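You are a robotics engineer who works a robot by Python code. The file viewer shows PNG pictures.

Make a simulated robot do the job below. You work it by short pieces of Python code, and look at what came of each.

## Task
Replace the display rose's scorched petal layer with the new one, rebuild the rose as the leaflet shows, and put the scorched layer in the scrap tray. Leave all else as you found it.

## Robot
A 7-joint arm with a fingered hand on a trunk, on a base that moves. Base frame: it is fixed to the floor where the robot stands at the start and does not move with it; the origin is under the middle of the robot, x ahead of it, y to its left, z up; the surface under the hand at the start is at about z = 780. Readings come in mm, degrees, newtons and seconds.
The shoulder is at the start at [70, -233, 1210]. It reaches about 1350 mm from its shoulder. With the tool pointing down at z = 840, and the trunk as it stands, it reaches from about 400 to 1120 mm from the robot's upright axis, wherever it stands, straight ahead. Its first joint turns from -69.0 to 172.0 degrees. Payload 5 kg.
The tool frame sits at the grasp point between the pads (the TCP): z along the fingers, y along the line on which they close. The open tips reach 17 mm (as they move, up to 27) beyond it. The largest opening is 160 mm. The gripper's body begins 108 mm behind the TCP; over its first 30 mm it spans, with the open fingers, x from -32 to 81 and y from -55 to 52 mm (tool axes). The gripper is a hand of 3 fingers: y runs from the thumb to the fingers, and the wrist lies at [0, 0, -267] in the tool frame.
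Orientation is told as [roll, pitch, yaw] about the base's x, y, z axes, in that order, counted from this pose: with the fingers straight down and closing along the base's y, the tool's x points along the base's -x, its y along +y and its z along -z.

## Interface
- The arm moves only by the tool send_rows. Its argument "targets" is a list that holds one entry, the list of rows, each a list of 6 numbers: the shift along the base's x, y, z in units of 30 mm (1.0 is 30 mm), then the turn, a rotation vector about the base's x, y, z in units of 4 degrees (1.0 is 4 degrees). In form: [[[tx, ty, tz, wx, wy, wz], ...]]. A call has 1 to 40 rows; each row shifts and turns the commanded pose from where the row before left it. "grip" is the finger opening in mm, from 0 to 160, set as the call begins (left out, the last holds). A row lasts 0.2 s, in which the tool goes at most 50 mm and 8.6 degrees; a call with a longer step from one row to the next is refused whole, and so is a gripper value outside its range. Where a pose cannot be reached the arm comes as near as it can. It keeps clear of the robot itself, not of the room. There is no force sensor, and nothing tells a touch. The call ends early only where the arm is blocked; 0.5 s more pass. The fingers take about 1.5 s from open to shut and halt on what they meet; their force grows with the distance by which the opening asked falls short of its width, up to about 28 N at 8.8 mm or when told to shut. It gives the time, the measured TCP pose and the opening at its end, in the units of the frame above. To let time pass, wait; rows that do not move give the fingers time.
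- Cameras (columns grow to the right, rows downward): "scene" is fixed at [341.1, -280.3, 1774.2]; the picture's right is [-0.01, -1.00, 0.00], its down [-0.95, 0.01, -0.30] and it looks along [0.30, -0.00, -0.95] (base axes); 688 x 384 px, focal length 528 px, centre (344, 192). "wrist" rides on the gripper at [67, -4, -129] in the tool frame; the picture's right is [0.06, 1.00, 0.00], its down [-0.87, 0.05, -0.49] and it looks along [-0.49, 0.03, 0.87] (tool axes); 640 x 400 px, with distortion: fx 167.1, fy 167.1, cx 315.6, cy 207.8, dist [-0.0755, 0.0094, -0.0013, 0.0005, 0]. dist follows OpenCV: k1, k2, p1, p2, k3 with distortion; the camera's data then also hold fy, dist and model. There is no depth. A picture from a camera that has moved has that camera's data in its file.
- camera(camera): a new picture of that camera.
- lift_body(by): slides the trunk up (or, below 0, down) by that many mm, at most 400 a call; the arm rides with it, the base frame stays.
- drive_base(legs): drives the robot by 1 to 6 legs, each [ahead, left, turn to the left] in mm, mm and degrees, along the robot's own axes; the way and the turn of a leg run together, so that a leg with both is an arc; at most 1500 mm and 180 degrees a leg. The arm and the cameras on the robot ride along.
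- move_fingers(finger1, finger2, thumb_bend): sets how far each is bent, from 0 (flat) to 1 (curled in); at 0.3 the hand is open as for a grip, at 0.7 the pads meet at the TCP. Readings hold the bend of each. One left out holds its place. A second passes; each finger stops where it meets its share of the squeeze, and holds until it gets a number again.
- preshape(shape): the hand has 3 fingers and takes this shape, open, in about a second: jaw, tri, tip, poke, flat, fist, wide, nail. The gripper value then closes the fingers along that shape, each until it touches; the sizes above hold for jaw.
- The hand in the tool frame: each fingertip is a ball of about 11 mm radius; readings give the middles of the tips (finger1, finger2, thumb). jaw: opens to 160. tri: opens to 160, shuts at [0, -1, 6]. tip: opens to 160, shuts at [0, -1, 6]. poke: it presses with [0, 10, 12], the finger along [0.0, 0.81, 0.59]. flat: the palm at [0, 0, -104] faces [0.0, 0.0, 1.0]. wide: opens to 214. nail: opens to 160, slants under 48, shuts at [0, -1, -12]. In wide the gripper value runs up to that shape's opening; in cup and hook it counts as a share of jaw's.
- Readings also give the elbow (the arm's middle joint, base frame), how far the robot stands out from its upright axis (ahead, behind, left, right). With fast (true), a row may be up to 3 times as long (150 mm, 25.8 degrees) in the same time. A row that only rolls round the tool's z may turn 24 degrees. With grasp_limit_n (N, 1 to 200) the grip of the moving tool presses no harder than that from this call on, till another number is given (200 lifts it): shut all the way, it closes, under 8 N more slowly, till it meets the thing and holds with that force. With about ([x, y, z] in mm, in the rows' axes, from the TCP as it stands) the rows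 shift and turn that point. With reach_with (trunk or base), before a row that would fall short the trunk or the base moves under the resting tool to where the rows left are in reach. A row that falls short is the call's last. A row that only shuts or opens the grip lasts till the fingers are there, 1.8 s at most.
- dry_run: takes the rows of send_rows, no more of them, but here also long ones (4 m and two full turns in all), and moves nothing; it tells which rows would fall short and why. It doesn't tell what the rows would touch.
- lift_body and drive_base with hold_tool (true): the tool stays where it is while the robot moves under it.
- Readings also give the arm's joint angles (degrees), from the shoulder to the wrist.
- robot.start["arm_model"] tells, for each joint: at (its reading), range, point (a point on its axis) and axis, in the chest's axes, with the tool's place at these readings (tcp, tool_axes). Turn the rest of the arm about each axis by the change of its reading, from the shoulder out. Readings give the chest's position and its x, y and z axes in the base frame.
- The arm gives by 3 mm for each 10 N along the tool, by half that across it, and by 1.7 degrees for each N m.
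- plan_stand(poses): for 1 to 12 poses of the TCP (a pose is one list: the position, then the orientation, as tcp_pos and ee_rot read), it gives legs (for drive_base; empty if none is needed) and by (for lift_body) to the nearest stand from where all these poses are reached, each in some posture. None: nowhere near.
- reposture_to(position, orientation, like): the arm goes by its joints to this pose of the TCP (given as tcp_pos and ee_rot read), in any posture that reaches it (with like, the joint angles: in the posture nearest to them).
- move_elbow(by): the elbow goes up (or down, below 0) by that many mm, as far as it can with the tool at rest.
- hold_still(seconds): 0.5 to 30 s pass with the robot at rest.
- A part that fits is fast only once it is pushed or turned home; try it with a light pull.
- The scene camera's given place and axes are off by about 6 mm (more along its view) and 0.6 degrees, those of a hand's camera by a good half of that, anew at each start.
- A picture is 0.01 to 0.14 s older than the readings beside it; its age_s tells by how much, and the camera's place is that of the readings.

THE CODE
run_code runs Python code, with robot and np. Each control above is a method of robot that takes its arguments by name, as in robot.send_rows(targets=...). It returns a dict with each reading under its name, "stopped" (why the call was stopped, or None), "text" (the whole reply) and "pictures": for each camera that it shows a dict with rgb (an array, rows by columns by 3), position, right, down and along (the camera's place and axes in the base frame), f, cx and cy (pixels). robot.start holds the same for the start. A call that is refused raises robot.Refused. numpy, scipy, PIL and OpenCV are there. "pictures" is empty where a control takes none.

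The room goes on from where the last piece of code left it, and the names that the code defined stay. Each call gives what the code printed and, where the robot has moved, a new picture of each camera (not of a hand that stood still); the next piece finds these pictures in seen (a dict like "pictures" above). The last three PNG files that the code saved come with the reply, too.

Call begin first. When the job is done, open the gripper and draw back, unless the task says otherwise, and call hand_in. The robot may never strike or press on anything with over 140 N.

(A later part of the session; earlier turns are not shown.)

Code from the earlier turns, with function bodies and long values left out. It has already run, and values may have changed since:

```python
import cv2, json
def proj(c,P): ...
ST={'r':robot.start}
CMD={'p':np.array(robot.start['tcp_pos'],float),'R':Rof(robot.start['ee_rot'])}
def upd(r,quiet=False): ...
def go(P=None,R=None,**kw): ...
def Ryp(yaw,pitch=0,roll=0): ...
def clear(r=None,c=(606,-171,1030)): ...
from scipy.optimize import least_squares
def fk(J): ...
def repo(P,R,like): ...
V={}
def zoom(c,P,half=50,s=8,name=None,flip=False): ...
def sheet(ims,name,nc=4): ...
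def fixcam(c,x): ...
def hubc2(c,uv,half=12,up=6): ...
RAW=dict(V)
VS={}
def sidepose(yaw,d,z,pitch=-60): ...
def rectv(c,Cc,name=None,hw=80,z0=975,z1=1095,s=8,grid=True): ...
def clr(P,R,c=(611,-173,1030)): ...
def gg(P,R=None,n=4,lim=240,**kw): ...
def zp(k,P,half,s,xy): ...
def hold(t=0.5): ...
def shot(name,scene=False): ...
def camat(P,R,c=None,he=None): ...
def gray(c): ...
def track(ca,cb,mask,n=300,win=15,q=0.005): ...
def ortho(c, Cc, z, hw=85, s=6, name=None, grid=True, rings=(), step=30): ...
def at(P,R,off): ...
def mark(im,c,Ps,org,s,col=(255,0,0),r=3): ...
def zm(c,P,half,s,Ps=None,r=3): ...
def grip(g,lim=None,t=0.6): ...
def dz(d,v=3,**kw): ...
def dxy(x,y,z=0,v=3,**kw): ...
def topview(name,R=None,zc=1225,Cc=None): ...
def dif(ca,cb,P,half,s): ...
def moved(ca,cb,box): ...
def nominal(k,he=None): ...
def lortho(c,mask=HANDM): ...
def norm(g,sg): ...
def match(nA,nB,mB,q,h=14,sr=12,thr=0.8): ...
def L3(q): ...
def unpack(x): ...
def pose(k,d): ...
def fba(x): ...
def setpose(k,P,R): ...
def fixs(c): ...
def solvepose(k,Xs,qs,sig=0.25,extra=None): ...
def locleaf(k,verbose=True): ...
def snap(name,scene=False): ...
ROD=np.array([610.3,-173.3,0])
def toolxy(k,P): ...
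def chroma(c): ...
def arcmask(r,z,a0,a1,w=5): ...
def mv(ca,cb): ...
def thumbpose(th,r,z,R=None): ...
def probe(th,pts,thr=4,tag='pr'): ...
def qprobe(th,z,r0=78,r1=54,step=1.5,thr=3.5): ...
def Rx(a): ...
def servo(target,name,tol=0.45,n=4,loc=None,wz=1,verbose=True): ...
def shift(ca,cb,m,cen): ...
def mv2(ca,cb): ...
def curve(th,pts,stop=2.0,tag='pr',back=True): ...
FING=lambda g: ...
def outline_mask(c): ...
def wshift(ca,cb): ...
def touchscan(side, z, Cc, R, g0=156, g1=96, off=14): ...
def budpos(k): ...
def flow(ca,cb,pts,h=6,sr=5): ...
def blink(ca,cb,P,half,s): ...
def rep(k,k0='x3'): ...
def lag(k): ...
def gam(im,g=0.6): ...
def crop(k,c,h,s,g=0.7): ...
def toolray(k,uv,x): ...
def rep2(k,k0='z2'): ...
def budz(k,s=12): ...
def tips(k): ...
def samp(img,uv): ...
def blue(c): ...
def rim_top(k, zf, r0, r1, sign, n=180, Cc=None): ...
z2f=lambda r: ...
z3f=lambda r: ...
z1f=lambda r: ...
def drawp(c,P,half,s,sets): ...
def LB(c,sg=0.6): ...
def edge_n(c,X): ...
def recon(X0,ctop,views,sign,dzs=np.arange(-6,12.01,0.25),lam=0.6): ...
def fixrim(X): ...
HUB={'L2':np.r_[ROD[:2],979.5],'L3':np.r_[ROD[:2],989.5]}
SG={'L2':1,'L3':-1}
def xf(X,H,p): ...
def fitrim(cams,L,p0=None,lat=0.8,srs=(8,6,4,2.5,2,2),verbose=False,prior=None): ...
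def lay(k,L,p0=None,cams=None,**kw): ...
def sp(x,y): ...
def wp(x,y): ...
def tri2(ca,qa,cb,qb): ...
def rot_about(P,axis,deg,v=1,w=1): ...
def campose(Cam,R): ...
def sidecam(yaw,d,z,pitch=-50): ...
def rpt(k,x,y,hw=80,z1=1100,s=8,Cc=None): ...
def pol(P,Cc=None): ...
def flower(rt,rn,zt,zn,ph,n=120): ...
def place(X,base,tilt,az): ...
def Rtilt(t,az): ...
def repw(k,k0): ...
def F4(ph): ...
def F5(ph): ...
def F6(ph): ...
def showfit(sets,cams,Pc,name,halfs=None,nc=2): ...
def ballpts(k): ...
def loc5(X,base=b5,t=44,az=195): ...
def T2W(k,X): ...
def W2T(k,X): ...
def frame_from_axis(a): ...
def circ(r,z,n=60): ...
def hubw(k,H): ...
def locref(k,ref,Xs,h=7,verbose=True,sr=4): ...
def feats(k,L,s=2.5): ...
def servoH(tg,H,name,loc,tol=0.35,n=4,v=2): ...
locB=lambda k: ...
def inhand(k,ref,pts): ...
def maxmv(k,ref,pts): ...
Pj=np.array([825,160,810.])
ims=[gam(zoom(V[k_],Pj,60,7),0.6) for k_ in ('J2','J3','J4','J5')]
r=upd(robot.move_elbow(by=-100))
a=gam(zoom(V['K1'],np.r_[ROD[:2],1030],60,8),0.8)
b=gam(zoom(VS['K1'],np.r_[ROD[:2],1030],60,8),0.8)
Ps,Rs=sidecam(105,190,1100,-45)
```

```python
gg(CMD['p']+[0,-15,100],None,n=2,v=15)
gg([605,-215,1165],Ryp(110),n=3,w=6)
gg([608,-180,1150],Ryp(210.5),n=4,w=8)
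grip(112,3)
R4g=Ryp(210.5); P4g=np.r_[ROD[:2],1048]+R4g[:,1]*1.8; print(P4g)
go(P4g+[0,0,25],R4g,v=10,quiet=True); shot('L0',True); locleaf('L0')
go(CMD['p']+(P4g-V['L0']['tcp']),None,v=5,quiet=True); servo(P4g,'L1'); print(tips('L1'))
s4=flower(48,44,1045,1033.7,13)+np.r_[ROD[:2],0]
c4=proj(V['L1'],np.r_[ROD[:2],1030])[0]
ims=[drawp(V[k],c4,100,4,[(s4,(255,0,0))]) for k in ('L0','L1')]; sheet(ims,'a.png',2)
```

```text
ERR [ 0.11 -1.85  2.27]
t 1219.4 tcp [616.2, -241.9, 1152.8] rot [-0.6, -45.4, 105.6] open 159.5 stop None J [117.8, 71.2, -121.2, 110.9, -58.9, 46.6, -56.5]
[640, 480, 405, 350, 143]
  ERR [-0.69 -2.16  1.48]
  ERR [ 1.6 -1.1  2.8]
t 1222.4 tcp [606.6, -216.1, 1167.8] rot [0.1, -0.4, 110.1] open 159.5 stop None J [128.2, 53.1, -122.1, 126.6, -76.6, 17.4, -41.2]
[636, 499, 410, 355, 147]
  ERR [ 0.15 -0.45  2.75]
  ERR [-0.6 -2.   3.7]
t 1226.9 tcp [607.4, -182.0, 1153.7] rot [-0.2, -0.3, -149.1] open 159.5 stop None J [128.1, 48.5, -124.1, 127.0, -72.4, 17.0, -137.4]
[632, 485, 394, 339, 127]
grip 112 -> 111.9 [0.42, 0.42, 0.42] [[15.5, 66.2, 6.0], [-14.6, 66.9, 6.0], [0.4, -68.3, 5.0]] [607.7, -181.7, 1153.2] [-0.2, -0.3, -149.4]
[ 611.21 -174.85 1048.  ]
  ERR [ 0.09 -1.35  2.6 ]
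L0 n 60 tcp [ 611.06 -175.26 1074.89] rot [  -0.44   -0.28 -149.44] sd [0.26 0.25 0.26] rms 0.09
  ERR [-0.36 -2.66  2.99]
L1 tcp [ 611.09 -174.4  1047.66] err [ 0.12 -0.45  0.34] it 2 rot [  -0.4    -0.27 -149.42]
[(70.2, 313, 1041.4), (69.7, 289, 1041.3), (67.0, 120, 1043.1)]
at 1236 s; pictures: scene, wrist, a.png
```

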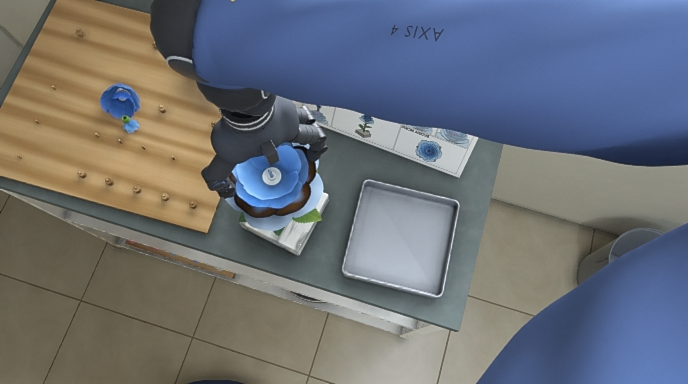

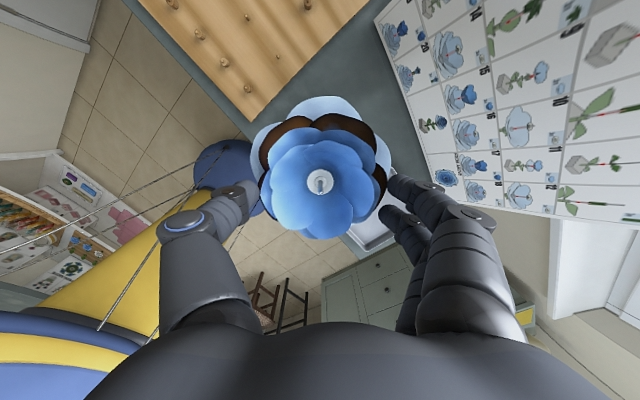

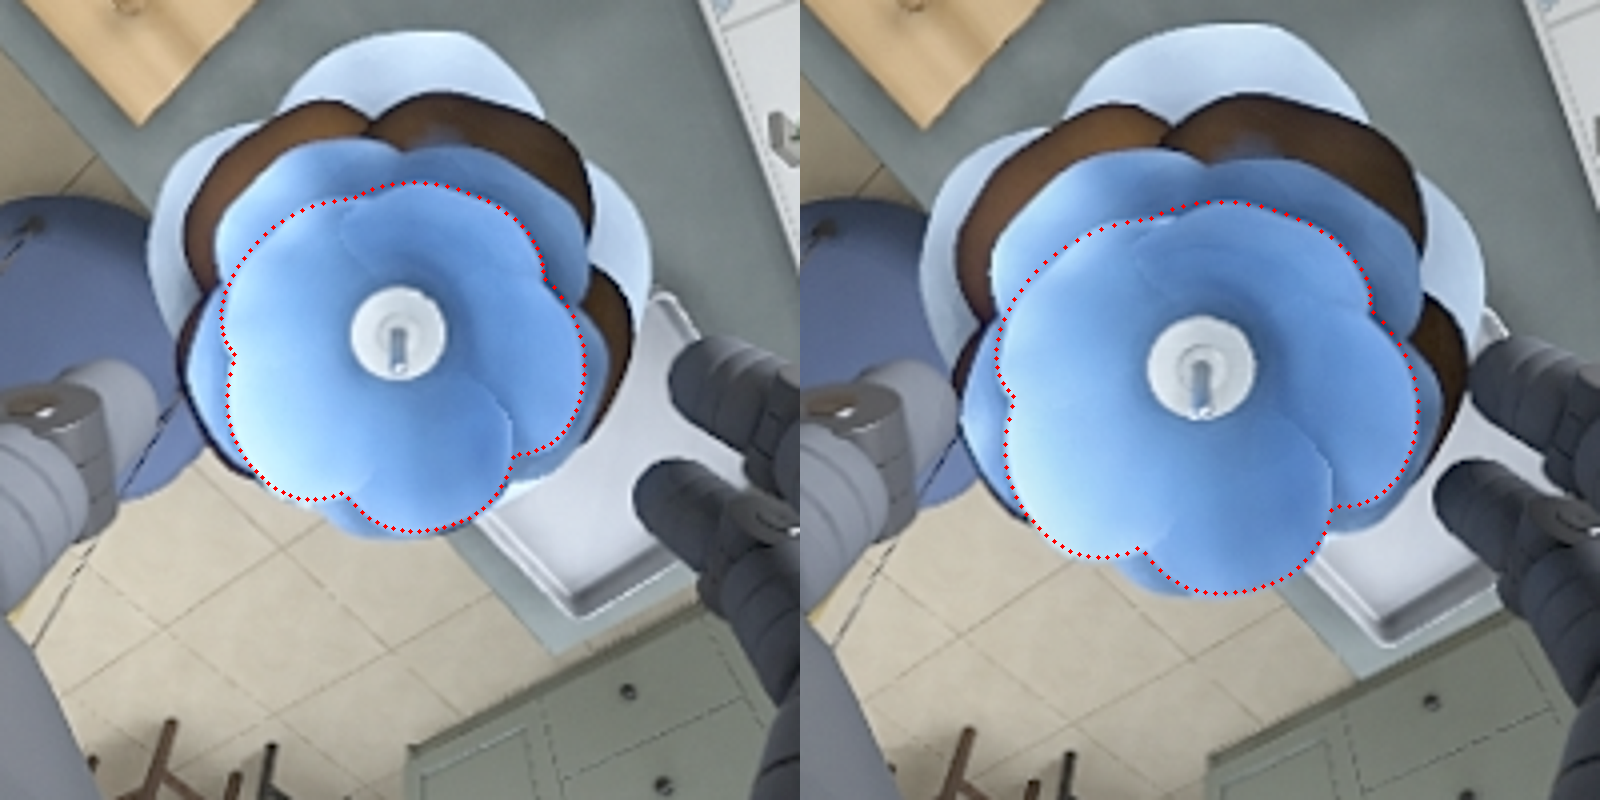

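```python
grip(94,3); shot('L2a',True); lag('L2a'); print(tips('L2a'))
grip(70,3,1.0); shot('L3a',True); lag('L3a'); print(tips('L3a'))
ims=[drawp(V[k],c4,100,4,[(s4,(255,0,0))]) for k in ('L2a','L3a')]+[drawp(VS[k],np.r_[ROD[:2],1030],57,7,[(s4,(255,0,0))]).resize((800,800)) for k in ('L2a','L3a')]; sheet(ims,'a.png',2)
```

```text
grip 94 -> 94.4 [0.47, 0.47, 0.47] [[15.3, 56.7, 5.9], [-15.4, 57.4, 5.9], [0.0, -59.4, 5.7]] [610.9, -176.4, 1047.5] [-0.2, -0.3, -149.4]
[(60.0, 315, 1041.3), (60.6, 286, 1041.4), (58.1, 120, 1042.4)]
grip 70 -> 70.0 [0.53, 0.52, 0.53] [[15.2, 44.6, 6.3], [-15.2, 46.2, 6.4], [0.5, -46.4, 5.3]] [610.9, -176.5, 1047.6] [-0.2, -0.3, -149.4]
[(48.5, 319, 1041.1), (49.5, 283, 1041.3), (45.0, 120, 1042.8)]
at 1242 s; pictures: scene, wrist, a.png
```

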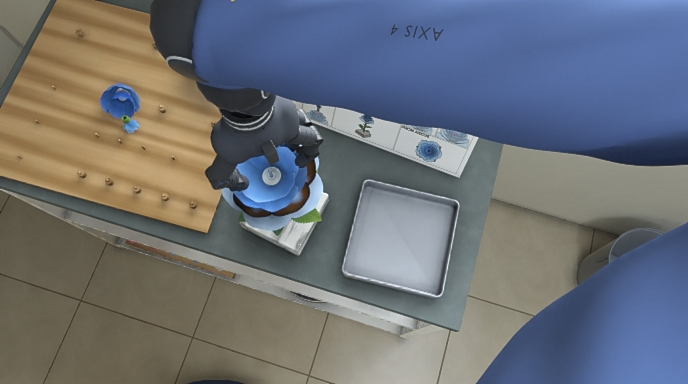

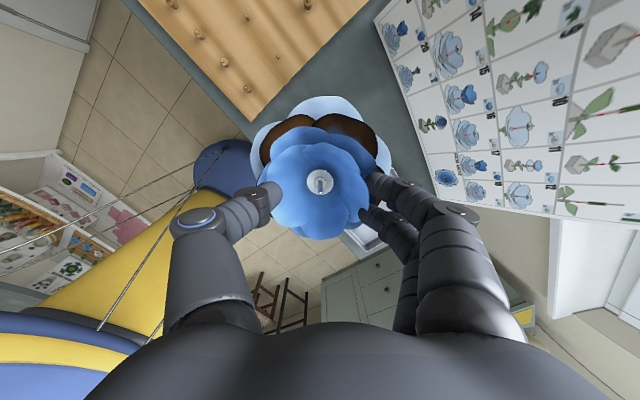

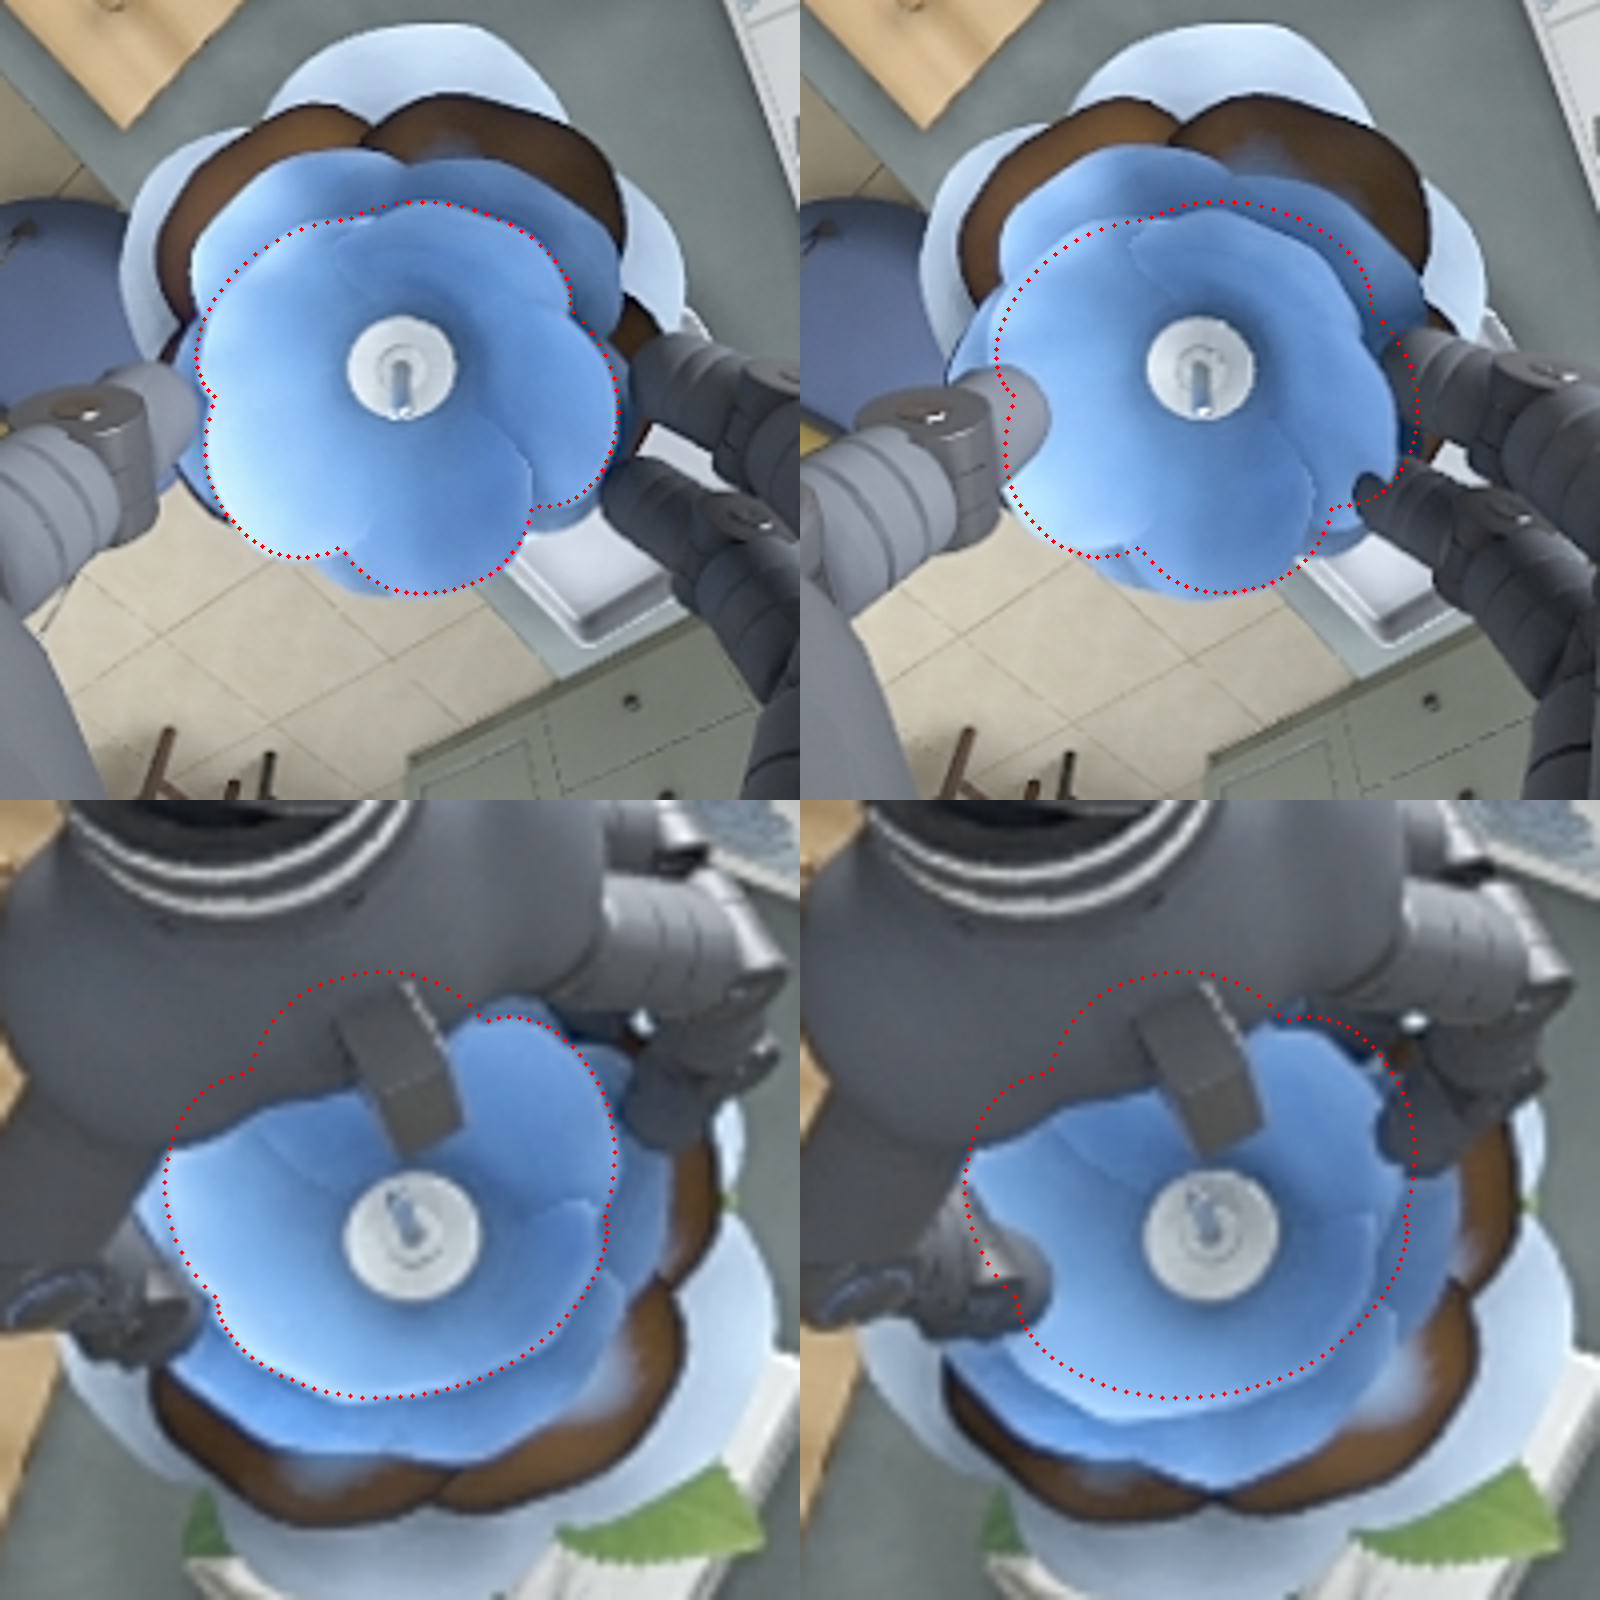

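```python
grip(90,3); grip(125,3); dz(25,v=6,quiet=True)
topview('M0',Ryp(210.5),1205); locleaf('M0')
gam(ortho(V['M0'],ROD,1038,hw=80,s=6,rings=(40,50,60)),0.8).save('a.png')
print(HUB,SG)
```

```text
grip 90 -> 89.2 [0.48, 0.47, 0.48] [[15.2, 55.1, 6.0], [-15.2, 56.2, 7.1], [-0.3, -57.4, 5.4]] [610.9, -176.4, 1047.5] [-0.2, -0.3, -149.4]
grip 125 -> 124.1 [0.39, 0.39, 0.39] [[14.4, 72.6, 5.9], [-15.0, 72.2, 7.3], [-0.7, -75.1, 5.0]] [610.9, -176.4, 1047.5] [-0.2, -0.3, -149.4]
  ERR [-0.13 -2.    2.77]
t 1247.6 tcp [559.5, -215.4, 1076.1] rot [-0.2, -0.3, -149.4] open 124.1 stop None J [123.6, 53.9, -127.9, 132.6, -70.3, 7.7, -137.3]
  ERR [ 0.49 -2.1   2.44]
M0 n 47 tcp [ 558.79 -213.26 1076.14] rot [  -0.42   -0.29 -149.43] sd [0.29 0.3  0.31] rms 0.1
{'L2': array([ 610.3, -173.3,  979.5]), 'L3': array([ 610.3, -173.3,  989.5])} {'L2': 1, 'L3': -1}
at 1248 s; pictures: scene, wrist, a.png
```

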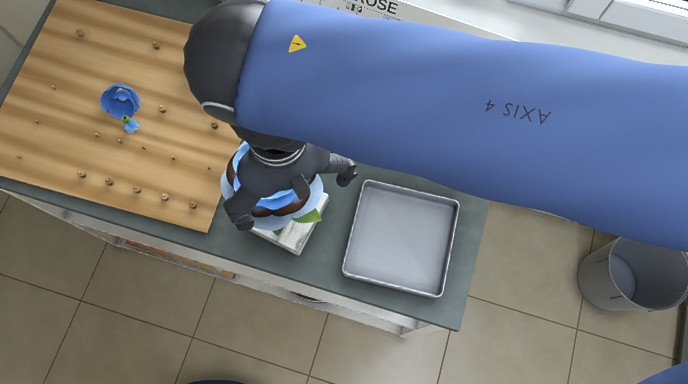

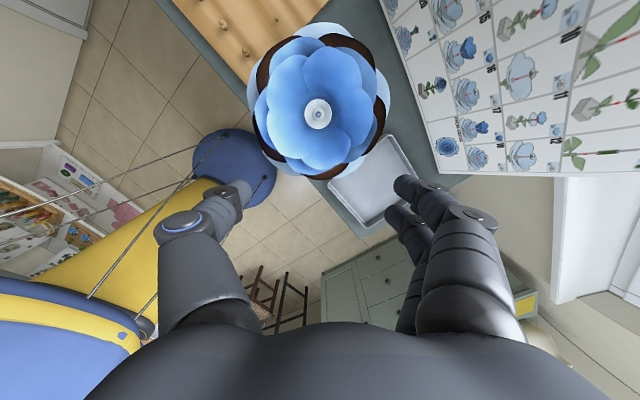

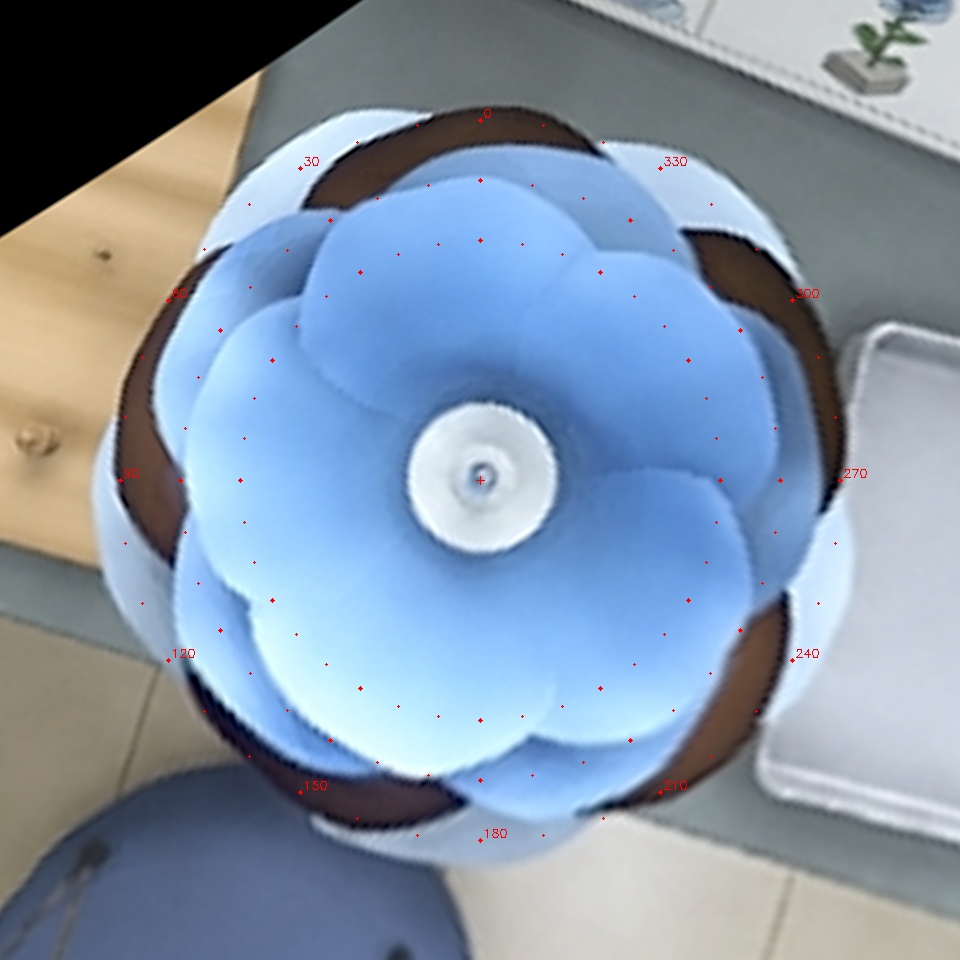

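```python
def fingers(f1=None,f2=None,th=None,t=0.0,v=False):
    kw={k:float(x) for k,x in (('finger1',f1),('finger2',f2),('thumb_bend',th)) if x is not None}
    r=upd(robot.move_fingers(**kw),True)
    if t: r=hold(t)
    if v: print('fingers',kw,r['bend'],r['fingertips'],r['opening'])
    return r
def paz(r,az,z,C=None):
    C=ROD if C is None else C; return np.array([C[0]+r*np.cos(np.radians(az)),C[1]+r*np.sin(np.radians(az)),z])
def chordpose(A,B,side=1):
    # thumb ball at A, finger (x=15*side) ball at B; tool vertical
    d=(B-A)[:2]; D=np.linalg.norm(d); az=np.degrees(np.arctan2(d[1],d[0])); yaw=(az-90-side*np.degrees(np.arcsin(15/D)))
    yaw=(yaw+85)%360-85; R=Ryp(yaw); return at((A+B)/2,R,[7.5*side,-0.8,5.6]),R,np.sqrt(D*D-225)/2,yaw
Pg,Rg,hy,yw=chordpose(paz(54,92,1037),paz(54,309,1035.7)); print(Pg,hy,yw)
grip(125,3)
go(Pg+[0,0,28],Rg,v=15,quiet=True); fingers(0.41,0.3,0.41,v=True)
shot('M1',True); locleaf('M1')
go(CMD['p']+(Pg-V['M1']['tcp']),None,v=5,quiet=True); servo(Pg,'M2'); print(tips('M2'))
s4=flower(48,44,1045,1033.7,10)+np.r_[ROD[:2],0]; s3=flower(59,53,1032,1023.5,58.5)+np.r_[ROD[:2],0]
c4=proj(V['M2'],np.r_[ROD[:2],1030])[0]
ims=[drawp(V['M2'],c4,100,4,[(s4,(255,0,0)),(s3,(255,255,0))]),drawp(VS['M2'],np.r_[ROD[:2],1030],57,7,[(s4,(255,0,0)),(s3,(255,255,0))]).resize((800,800))]; sheet(ims,'a.png',2)
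```

```text
[ 619.18 -169.65 1041.95] 50.65728549427963 192.07832470604637
grip 125 -> 124.1 [0.39, 0.39, 0.39] [[14.4, 72.6, 5.9], [-15.0, 72.2, 7.3], [-0.7, -75.1, 5.0]] [559.5, -215.6, 1076.2] [-0.2, -0.3, -149.4]
  ERR [-0.48 -2.35  3.85]
fingers {'finger1': 0.41, 'finger2': 0.3, 'thumb_bend': 0.41} [0.41, 0.39, 0.4] [[15.3, 68.5, 5.7], [-14.8, 72.5, 8.7], [-0.5, -70.4, 4.4]] 125.1
M1 n 48 tcp [ 619.16 -169.95 1073.09] rot [  -0.4    -0.38 -167.67] sd [0.27 0.26 0.28] rms 0.07
  ERR [-1.11 -0.45  2.49]
M2 tcp [ 619.56 -170.09 1042.24] err [-0.38  0.44 -0.29] it 2 rot [  -0.32   -0.31 -167.66]
[(71.8, 303, 1036.1), (82.0, 279, 1033.7), (69.7, 94, 1037.6)]
at 1257 s; pictures: scene, wrist, a.png
```

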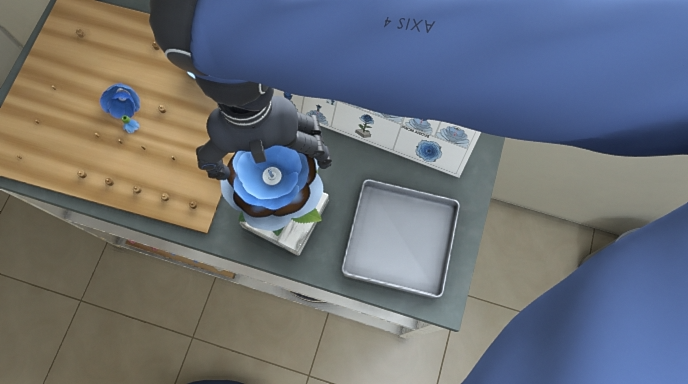

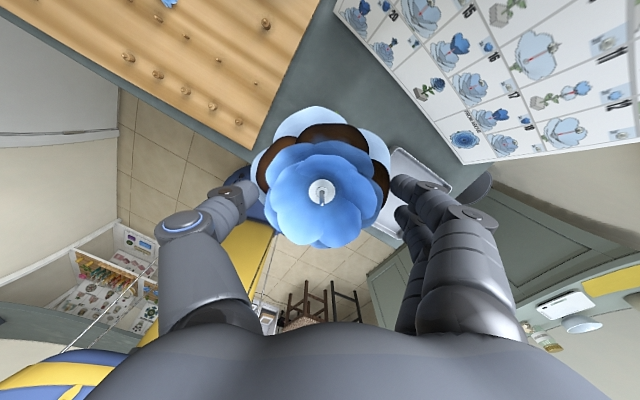

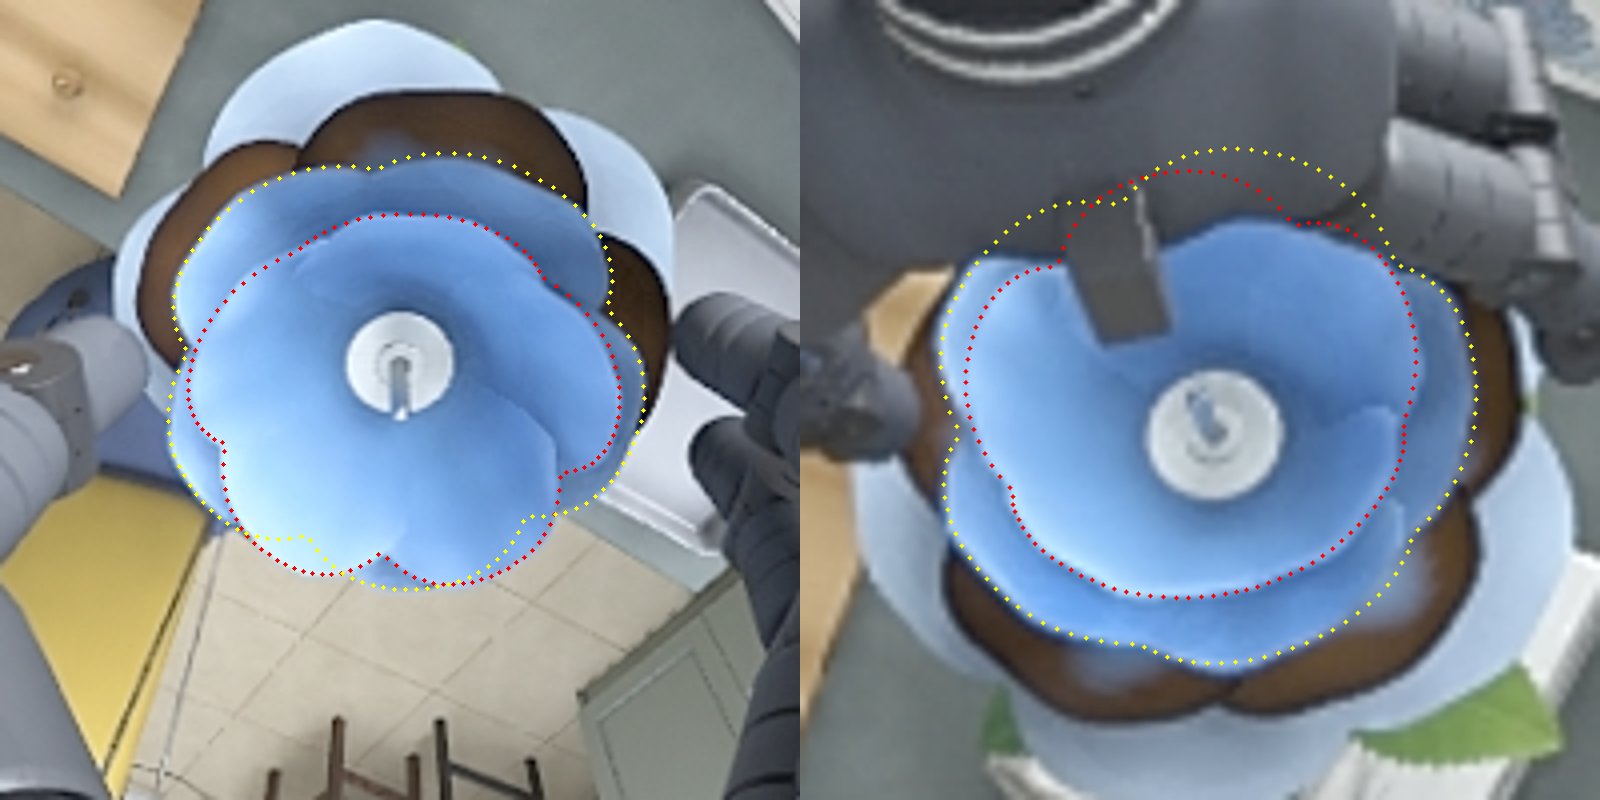

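```python
def rimshift(ca,cb,X,H,sr=4,mask=None):
    A=LB(ca);B=LB(cb); Ar=cv2.GaussianBlur(np.log(ca['rgb'][...,0]+15.),(0,0),0.6); Br=cv2.GaussianBlur(np.log(cb['rgb'][...,0]+15.),(0,0),0.6)
    ua,na=edge_n(ca,X); ub,nb=edge_n(cb,X); ts=np.arange(-2.5,2.51,0.5); ds=np.arange(-sr,sr+.01,0.1)
    def prof(I,u,n,d): return np.array([samp(I,u+n*(t+d)) for t in ts]).T
    def nz(P): P=P-P.mean(1,keepdims=True); return P
    Pa=np.c_[nz(prof(A,ua,na,0)),nz(prof(Ar,ua,na,0))]; sa=np.linalg.norm(Pa,axis=1)
    Cs=[]
    for d in ds:
        Pb=np.c_[nz(prof(B,ub,nb,d)),nz(prof(Br,ub,nb,d))]; Cs.append((Pa*Pb).sum(1)/(sa*np.linalg.norm(Pb,axis=1)+1e-9)-0.002*abs(d))
    Cs=np.array(Cs).T; j=Cs.argmax(1); ok=(Cs.max(1)>0.93)&(sa>0.15)&(j>0)&(j<len(ds)-1)
    if mask is not None: ok&=mask
    q=ub+nb*ds[j][:,None]
    def f(p): return np.r_[((proj(cb,xf(X,H,np.r_[p[:3],0,0,p[3]]))-q)*nb).sum(1)[ok]/0.15,p[3]/0.5]
    s=least_squares(f,np.zeros(4),loss='cauchy'); p=s.x
    return np.array([np.hypot(p[0],p[1]),np.degrees(np.arctan2(-p[0],p[1]))%360,p[2],ok.sum()])
H4c=np.r_[ROD[:2],998]; H3c=np.r_[ROD[:2],988]
def feel(which,b0,b1,layers,step=0.006,thr=0.45):
    snap('f0'); V['f0']=camat(V[KPOSE]['tcp'],V[KPOSE]['R'],RAW['f0']); b=b0
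    while b<b1:
        fingers(**{which:b}); snap('f1'); V['f1']=camat(V[KPOSE]['tcp'],V[KPOSE]['R'],RAW['f1'])
        o=[rimshift(V['f0'],V['f1'],X,H) for X,H in layers]; i={'f1':0,'f2':1,'th':2}[which]
        print(which,'%.3f'%b,RAW['f1']['r']['fingertips'][i],tips('f1')[i],' '.join('[tilt %.1f az %.0f rot %.1f n %d]'%tuple(x) for x in o))
        if max(max(x[0],abs(x[2])*0.6) for x in o)>thr: return b
        b+=step
KPOSE='M2'
fingers(f2=0.3,t=0.5,v=True)
bt=feel('th',0.44,0.52,[(s4,H4c),(s3,H3c)]); fingers(th=bt-0.012,v=True)
```

```text
fingers {'finger2': 0.3} [0.41, 0.34, 0.4] [[15.3, 68.5, 5.7], [-14.7, 83.0, 8.2], [0.1, -67.8, 5.0]] 123.3
th 0.440 [-0.1, -63.1, 4.6] (65.0, 94, 1038.0) [tilt 0.0 az 227 rot 0.0 n 117] [tilt 0.0 az 247 rot 0.0 n 107]
th 0.446 [0.5, -61.1, 3.7] (63.1, 93, 1038.9) [tilt 0.0 az 140 rot 0.0 n 116] [tilt 0.0 az 256 rot -0.0 n 107]
th 0.452 [-0.1, -58.8, 3.2] (60.7, 93, 1039.4) [tilt 0.0 az 135 rot 0.0 n 113] [tilt 0.0 az 144 rot -0.0 n 104]
th 0.458 [-0.1, -58.8, 3.2] (60.7, 93, 1039.4) [tilt 0.0 az 92 rot 0.0 n 113] [tilt 0.0 az 288 rot 0.0 n 104]
th 0.464 [-0.1, -57.1, 4.3] (59.1, 93, 1038.3) [tilt 0.0 az 117 rot 0.0 n 112] [tilt 0.0 az 290 rot -0.0 n 105]
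th 0.470 [-0.4, -54.7, 4.5] (56.6, 93, 1038.0) [tilt 0.1 az 235 rot -0.0 n 112] [tilt 0.1 az 229 rot -0.1 n 102]
th 0.476 [-0.4, -54.7, 4.5] (56.6, 93, 1038.0) [tilt 0.1 az 285 rot -0.1 n 111] [tilt 0.2 az 291 rot -0.1 n 102]
th 0.482 [-0.2, -52.7, 4.1] (54.7, 92, 1038.4) [tilt 1.4 az 279 rot -0.5 n 109] [tilt 0.2 az 175 rot -0.5 n 100]
fingers {'thumb_bend': 0.47000000000000003} [0.41, 0.34, 0.47] [[15.3, 68.5, 5.7], [-14.7, 83.0, 8.2], [-0.1, -53.0, 2.3]] 108.3
at 1267 s; pictures: scene, wrist
```

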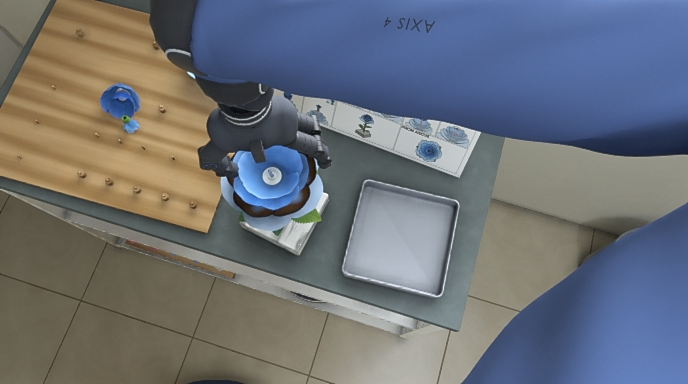

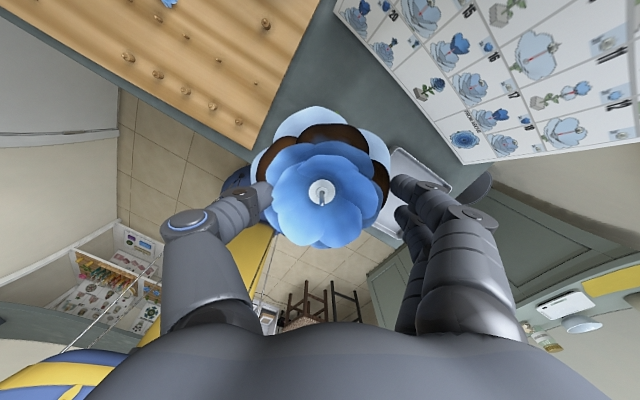

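```python
fingers(th=0.465,t=0.5,v=True)
bf=feel('f1',0.45,0.53,[(s4,H4c),(s3,H3c)])
shot('M3',True); V['M3']=camat(V['M2']['tcp'],V['M2']['R'],RAW['M3']); print(tips('M3'),rimshift(V['M2'],V['M3'],s4,H4c),rimshift(V['M2'],V['M3'],s3,H3c))
ims=[drawp(V['M3'],c4,100,4,[(s4,(255,0,0)),(s3,(255,255,0))]),drawp(VS['M3'],np.r_[ROD[:2],1030],57,7,[(s4,(255,0,0)),(s3,(255,255,0))]).resize((800,800))]; sheet(ims,'a.png',2)
```

```text
fingers {'thumb_bend': 0.465} [0.41, 0.34, 0.45] [[15.3, 68.5, 5.7], [-14.7, 83.0, 8.2], [-0.6, -55.5, 2.9]] 111.1
f1 0.450 [15.2, 61.4, 6.1] (65.2, 305, 1035.7) [tilt 0.0 az 125 rot 0.0 n 120] [tilt 0.0 az 116 rot -0.0 n 104]
f1 0.456 [15.2, 61.4, 6.1] (65.2, 305, 1035.7) [tilt 0.0 az 10 rot 0.0 n 120] [tilt 0.0 az 111 rot -0.1 n 104]
f1 0.462 [14.8, 59.2, 5.9] (63.0, 305, 1035.9) [tilt 0.0 az 346 rot 0.0 n 120] [tilt 0.0 az 100 rot -0.0 n 104]
f1 0.468 [14.8, 59.2, 5.9] (63.0, 305, 1035.9) [tilt 0.0 az 2 rot 0.0 n 120] [tilt 0.0 az 108 rot -0.1 n 104]
f1 0.474 [14.9, 56.8, 5.5] (60.8, 306, 1036.3) [tilt 0.0 az 106 rot 0.0 n 120] [tilt 0.0 az 107 rot -0.0 n 103]
f1 0.480 [14.8, 55.0, 5.8] (59.1, 307, 1036.1) [tilt 0.0 az 302 rot -0.0 n 120] [tilt 0.0 az 97 rot -0.0 n 101]
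f1 0.486 [14.8, 55.0, 5.8] (59.1, 307, 1036.1) [tilt 0.0 az 281 rot -0.0 n 120] [tilt 0.0 az 114 rot -0.0 n 101]
f1 0.492 [15.1, 52.7, 5.9] (57.2, 308, 1036.0) [tilt 0.0 az 296 rot -0.0 n 120] [tilt 0.0 az 111 rot 0.0 n 99]
f1 0.498 [15.1, 52.7, 5.9] (57.2, 308, 1036.0) [tilt 0.1 az 297 rot -0.0 n 120] [tilt 0.0 az 108 rot 0.0 n 99]
f1 0.504 [14.6, 50.6, 6.3] (55.1, 309, 1035.6) [tilt 0.1 az 298 rot -0.0 n 119] [tilt 0.0 az 110 rot 0.0 n 96]
f1 0.510 [14.3, 49.4, 6.3] (53.9, 309, 1035.6) [tilt 0.4 az 113 rot 0.2 n 119] [tilt 0.4 az 117 rot 0.3 n 96]
f1 0.516 [14.3, 49.4, 6.3] (53.9, 309, 1035.6) [tilt 0.5 az 114 rot 0.3 n 119] [tilt 0.3 az 117 rot 0.3 n 96]
[(53.9, 309, 1035.6), (82.0, 279, 1033.7), (61.2, 93, 1037.8)] [  0.49 111.69  -0.42 108.  ] [  0.15 114.96  -0.14  94.  ]
at 1280 s; pictures: scene, wrist, a.png
```

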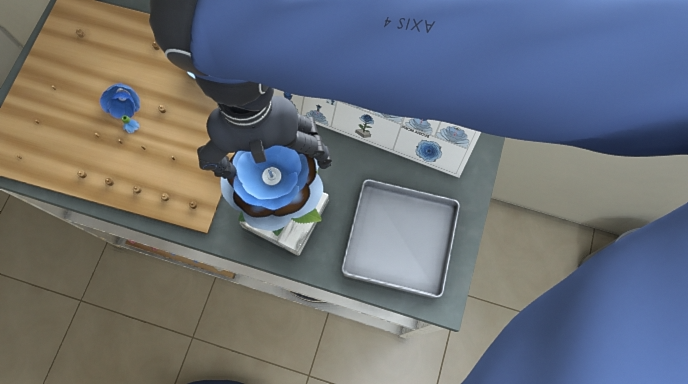

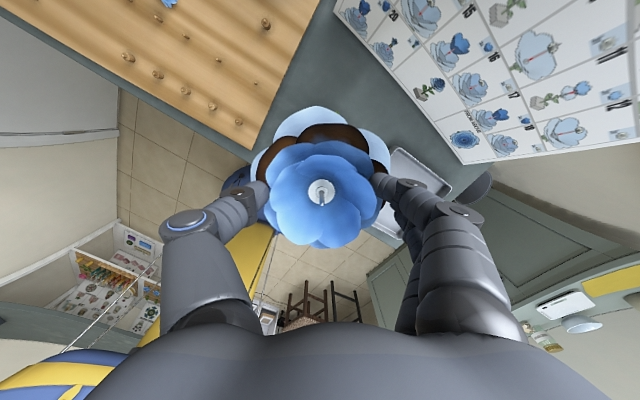

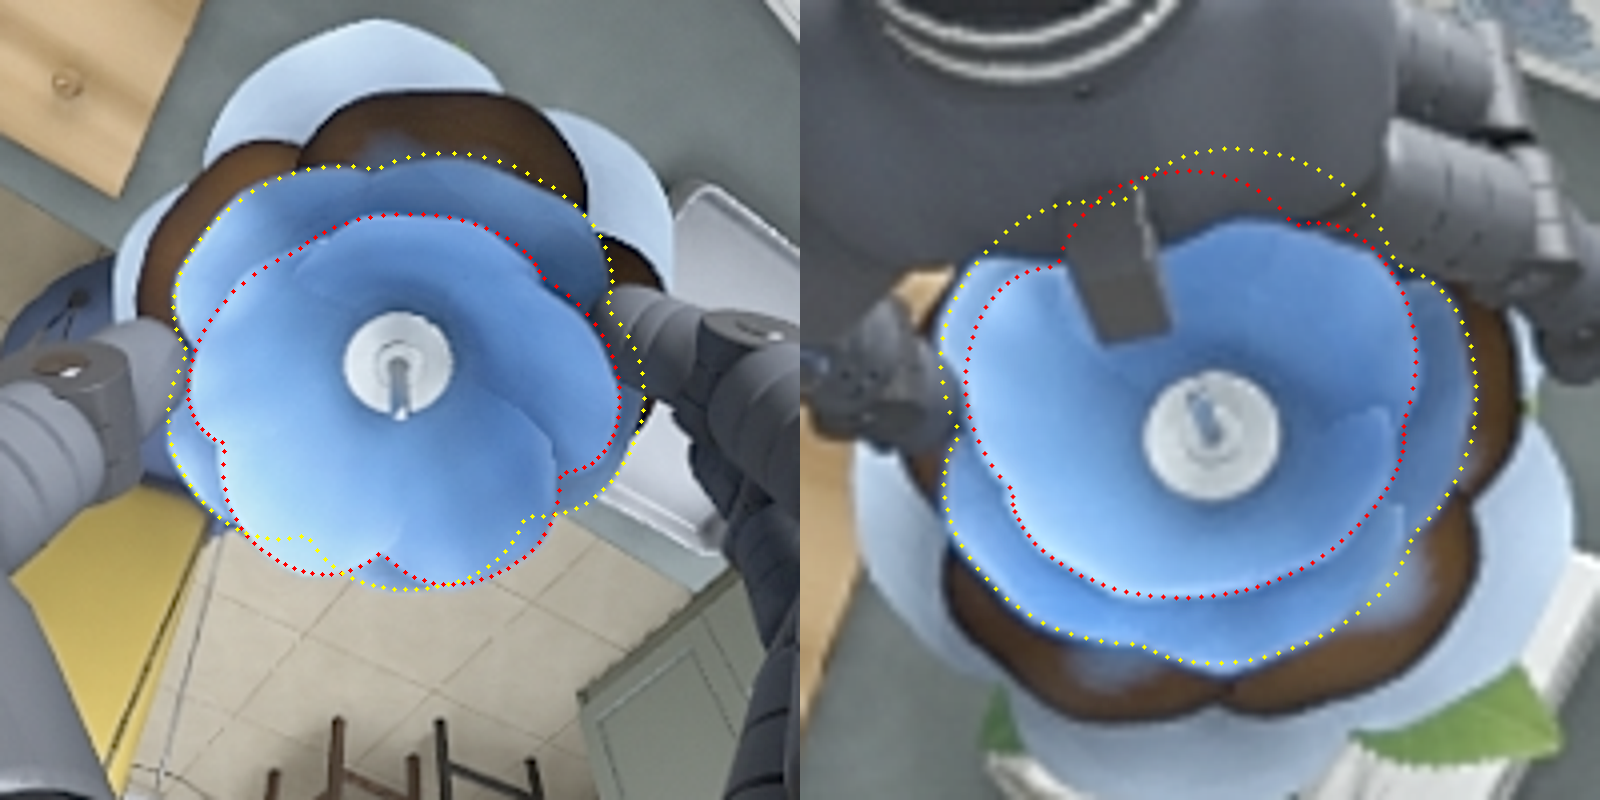

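```python
def same(k,ref): V[k]=camat(V[ref]['tcp'],V[ref]['R'],RAW[k])
def rs(k,ref,layers): return ' '.join('[tilt %.1f az %.0f rot %.1f n %d]'%tuple(rimshift(V[ref],V[k],X,H)) for X,H in layers)
LAY=[(s4,H4c),(s3,H3c)]
fingers(th=0.477,t=0.4,v=True); snap('M4'); same('M4','M2'); print(tips('M4'),rs('M4','M2',LAY))
fingers(f1=0.555,th=0.525,t=1.0,v=True); shot('M5',True); same('M5','M2'); print(tips('M5'),rs('M5','M2',LAY))
ims=[drawp(V['M5'],c4,100,4,[(s4,(255,0,0)),(s3,(255,255,0))]),drawp(VS['M5'],np.r_[ROD[:2],1030],57,7,[(s4,(255,0,0)),(s3,(255,255,0))]).resize((800,800))]; sheet(ims,'a.png',2)
```

```text
Traceback (most recent call last):
  File "code174", line 4, in <module>
    fingers(th=0.477,t=0.4,v=True); snap('M4'); same('M4','M2'); print(tips('M4'),rs('M4','M2',LAY))
    ~~~~~~~^^^^^^^^^^^^^^^^^^^^^^^
  File "code171", line 4, in fingers
    if t: r=hold(t)
            ~~~~^^^
  File "code31", line 3, in hold
    def hold(t=0.5): return upd(robot.hold_still(seconds=t),True)
                                ~~~~~~~~~~~~~~~~^^^^^^^^^^^
Refused: 0.4 is not a number from 0.5 to 30
at 1281 s; pictures: scene, wrist
```

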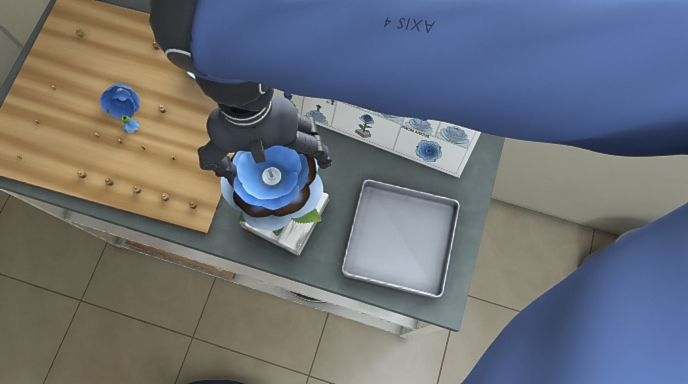

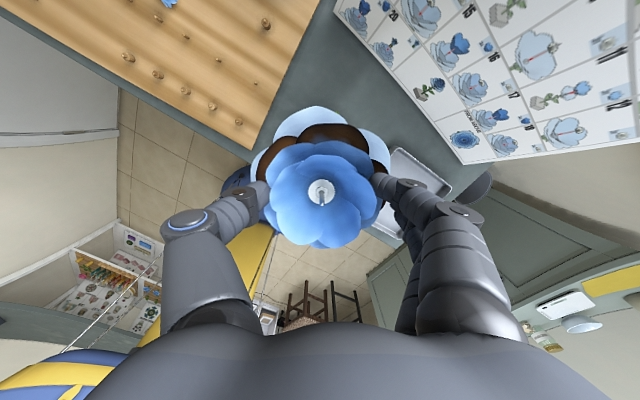

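```python
hold(0.5); snap('M4'); same('M4','M2'); print(tips('M4'),rs('M4','M2',LAY))
fingers(f1=0.555,th=0.525,t=1.0,v=True); shot('M5',True); same('M5','M2'); print(tips('M5'),rs('M5','M2',LAY))
ims=[drawp(V['M5'],c4,100,4,[(s4,(255,0,0)),(s3,(255,255,0))]),drawp(VS['M5'],np.r_[ROD[:2],1030],57,7,[(s4,(255,0,0)),(s3,(255,255,0))]).resize((800,800))]; sheet(ims,'a.png',2)
```

```text
[(53.9, 309, 1035.6), (82.0, 279, 1033.7), (58.0, 93, 1037.2)] [tilt 0.5 az 110 rot -0.4 n 109] [tilt 0.2 az 122 rot -0.2 n 95]
fingers {'finger1': 0.555, 'thumb_bend': 0.525} [0.52, 0.34, 0.49] [[15.0, 46.7, 6.1], [-14.7, 83.0, 8.2], [-0.3, -53.2, 4.7]] 85.7
[(51.8, 311, 1035.8), (82.0, 279, 1033.7), (55.2, 93, 1037.8)] [tilt 1.1 az 192 rot -1.3 n 102] [tilt 0.4 az 236 rot -0.5 n 91]
at 1284 s; pictures: scene, wrist, a.png
```

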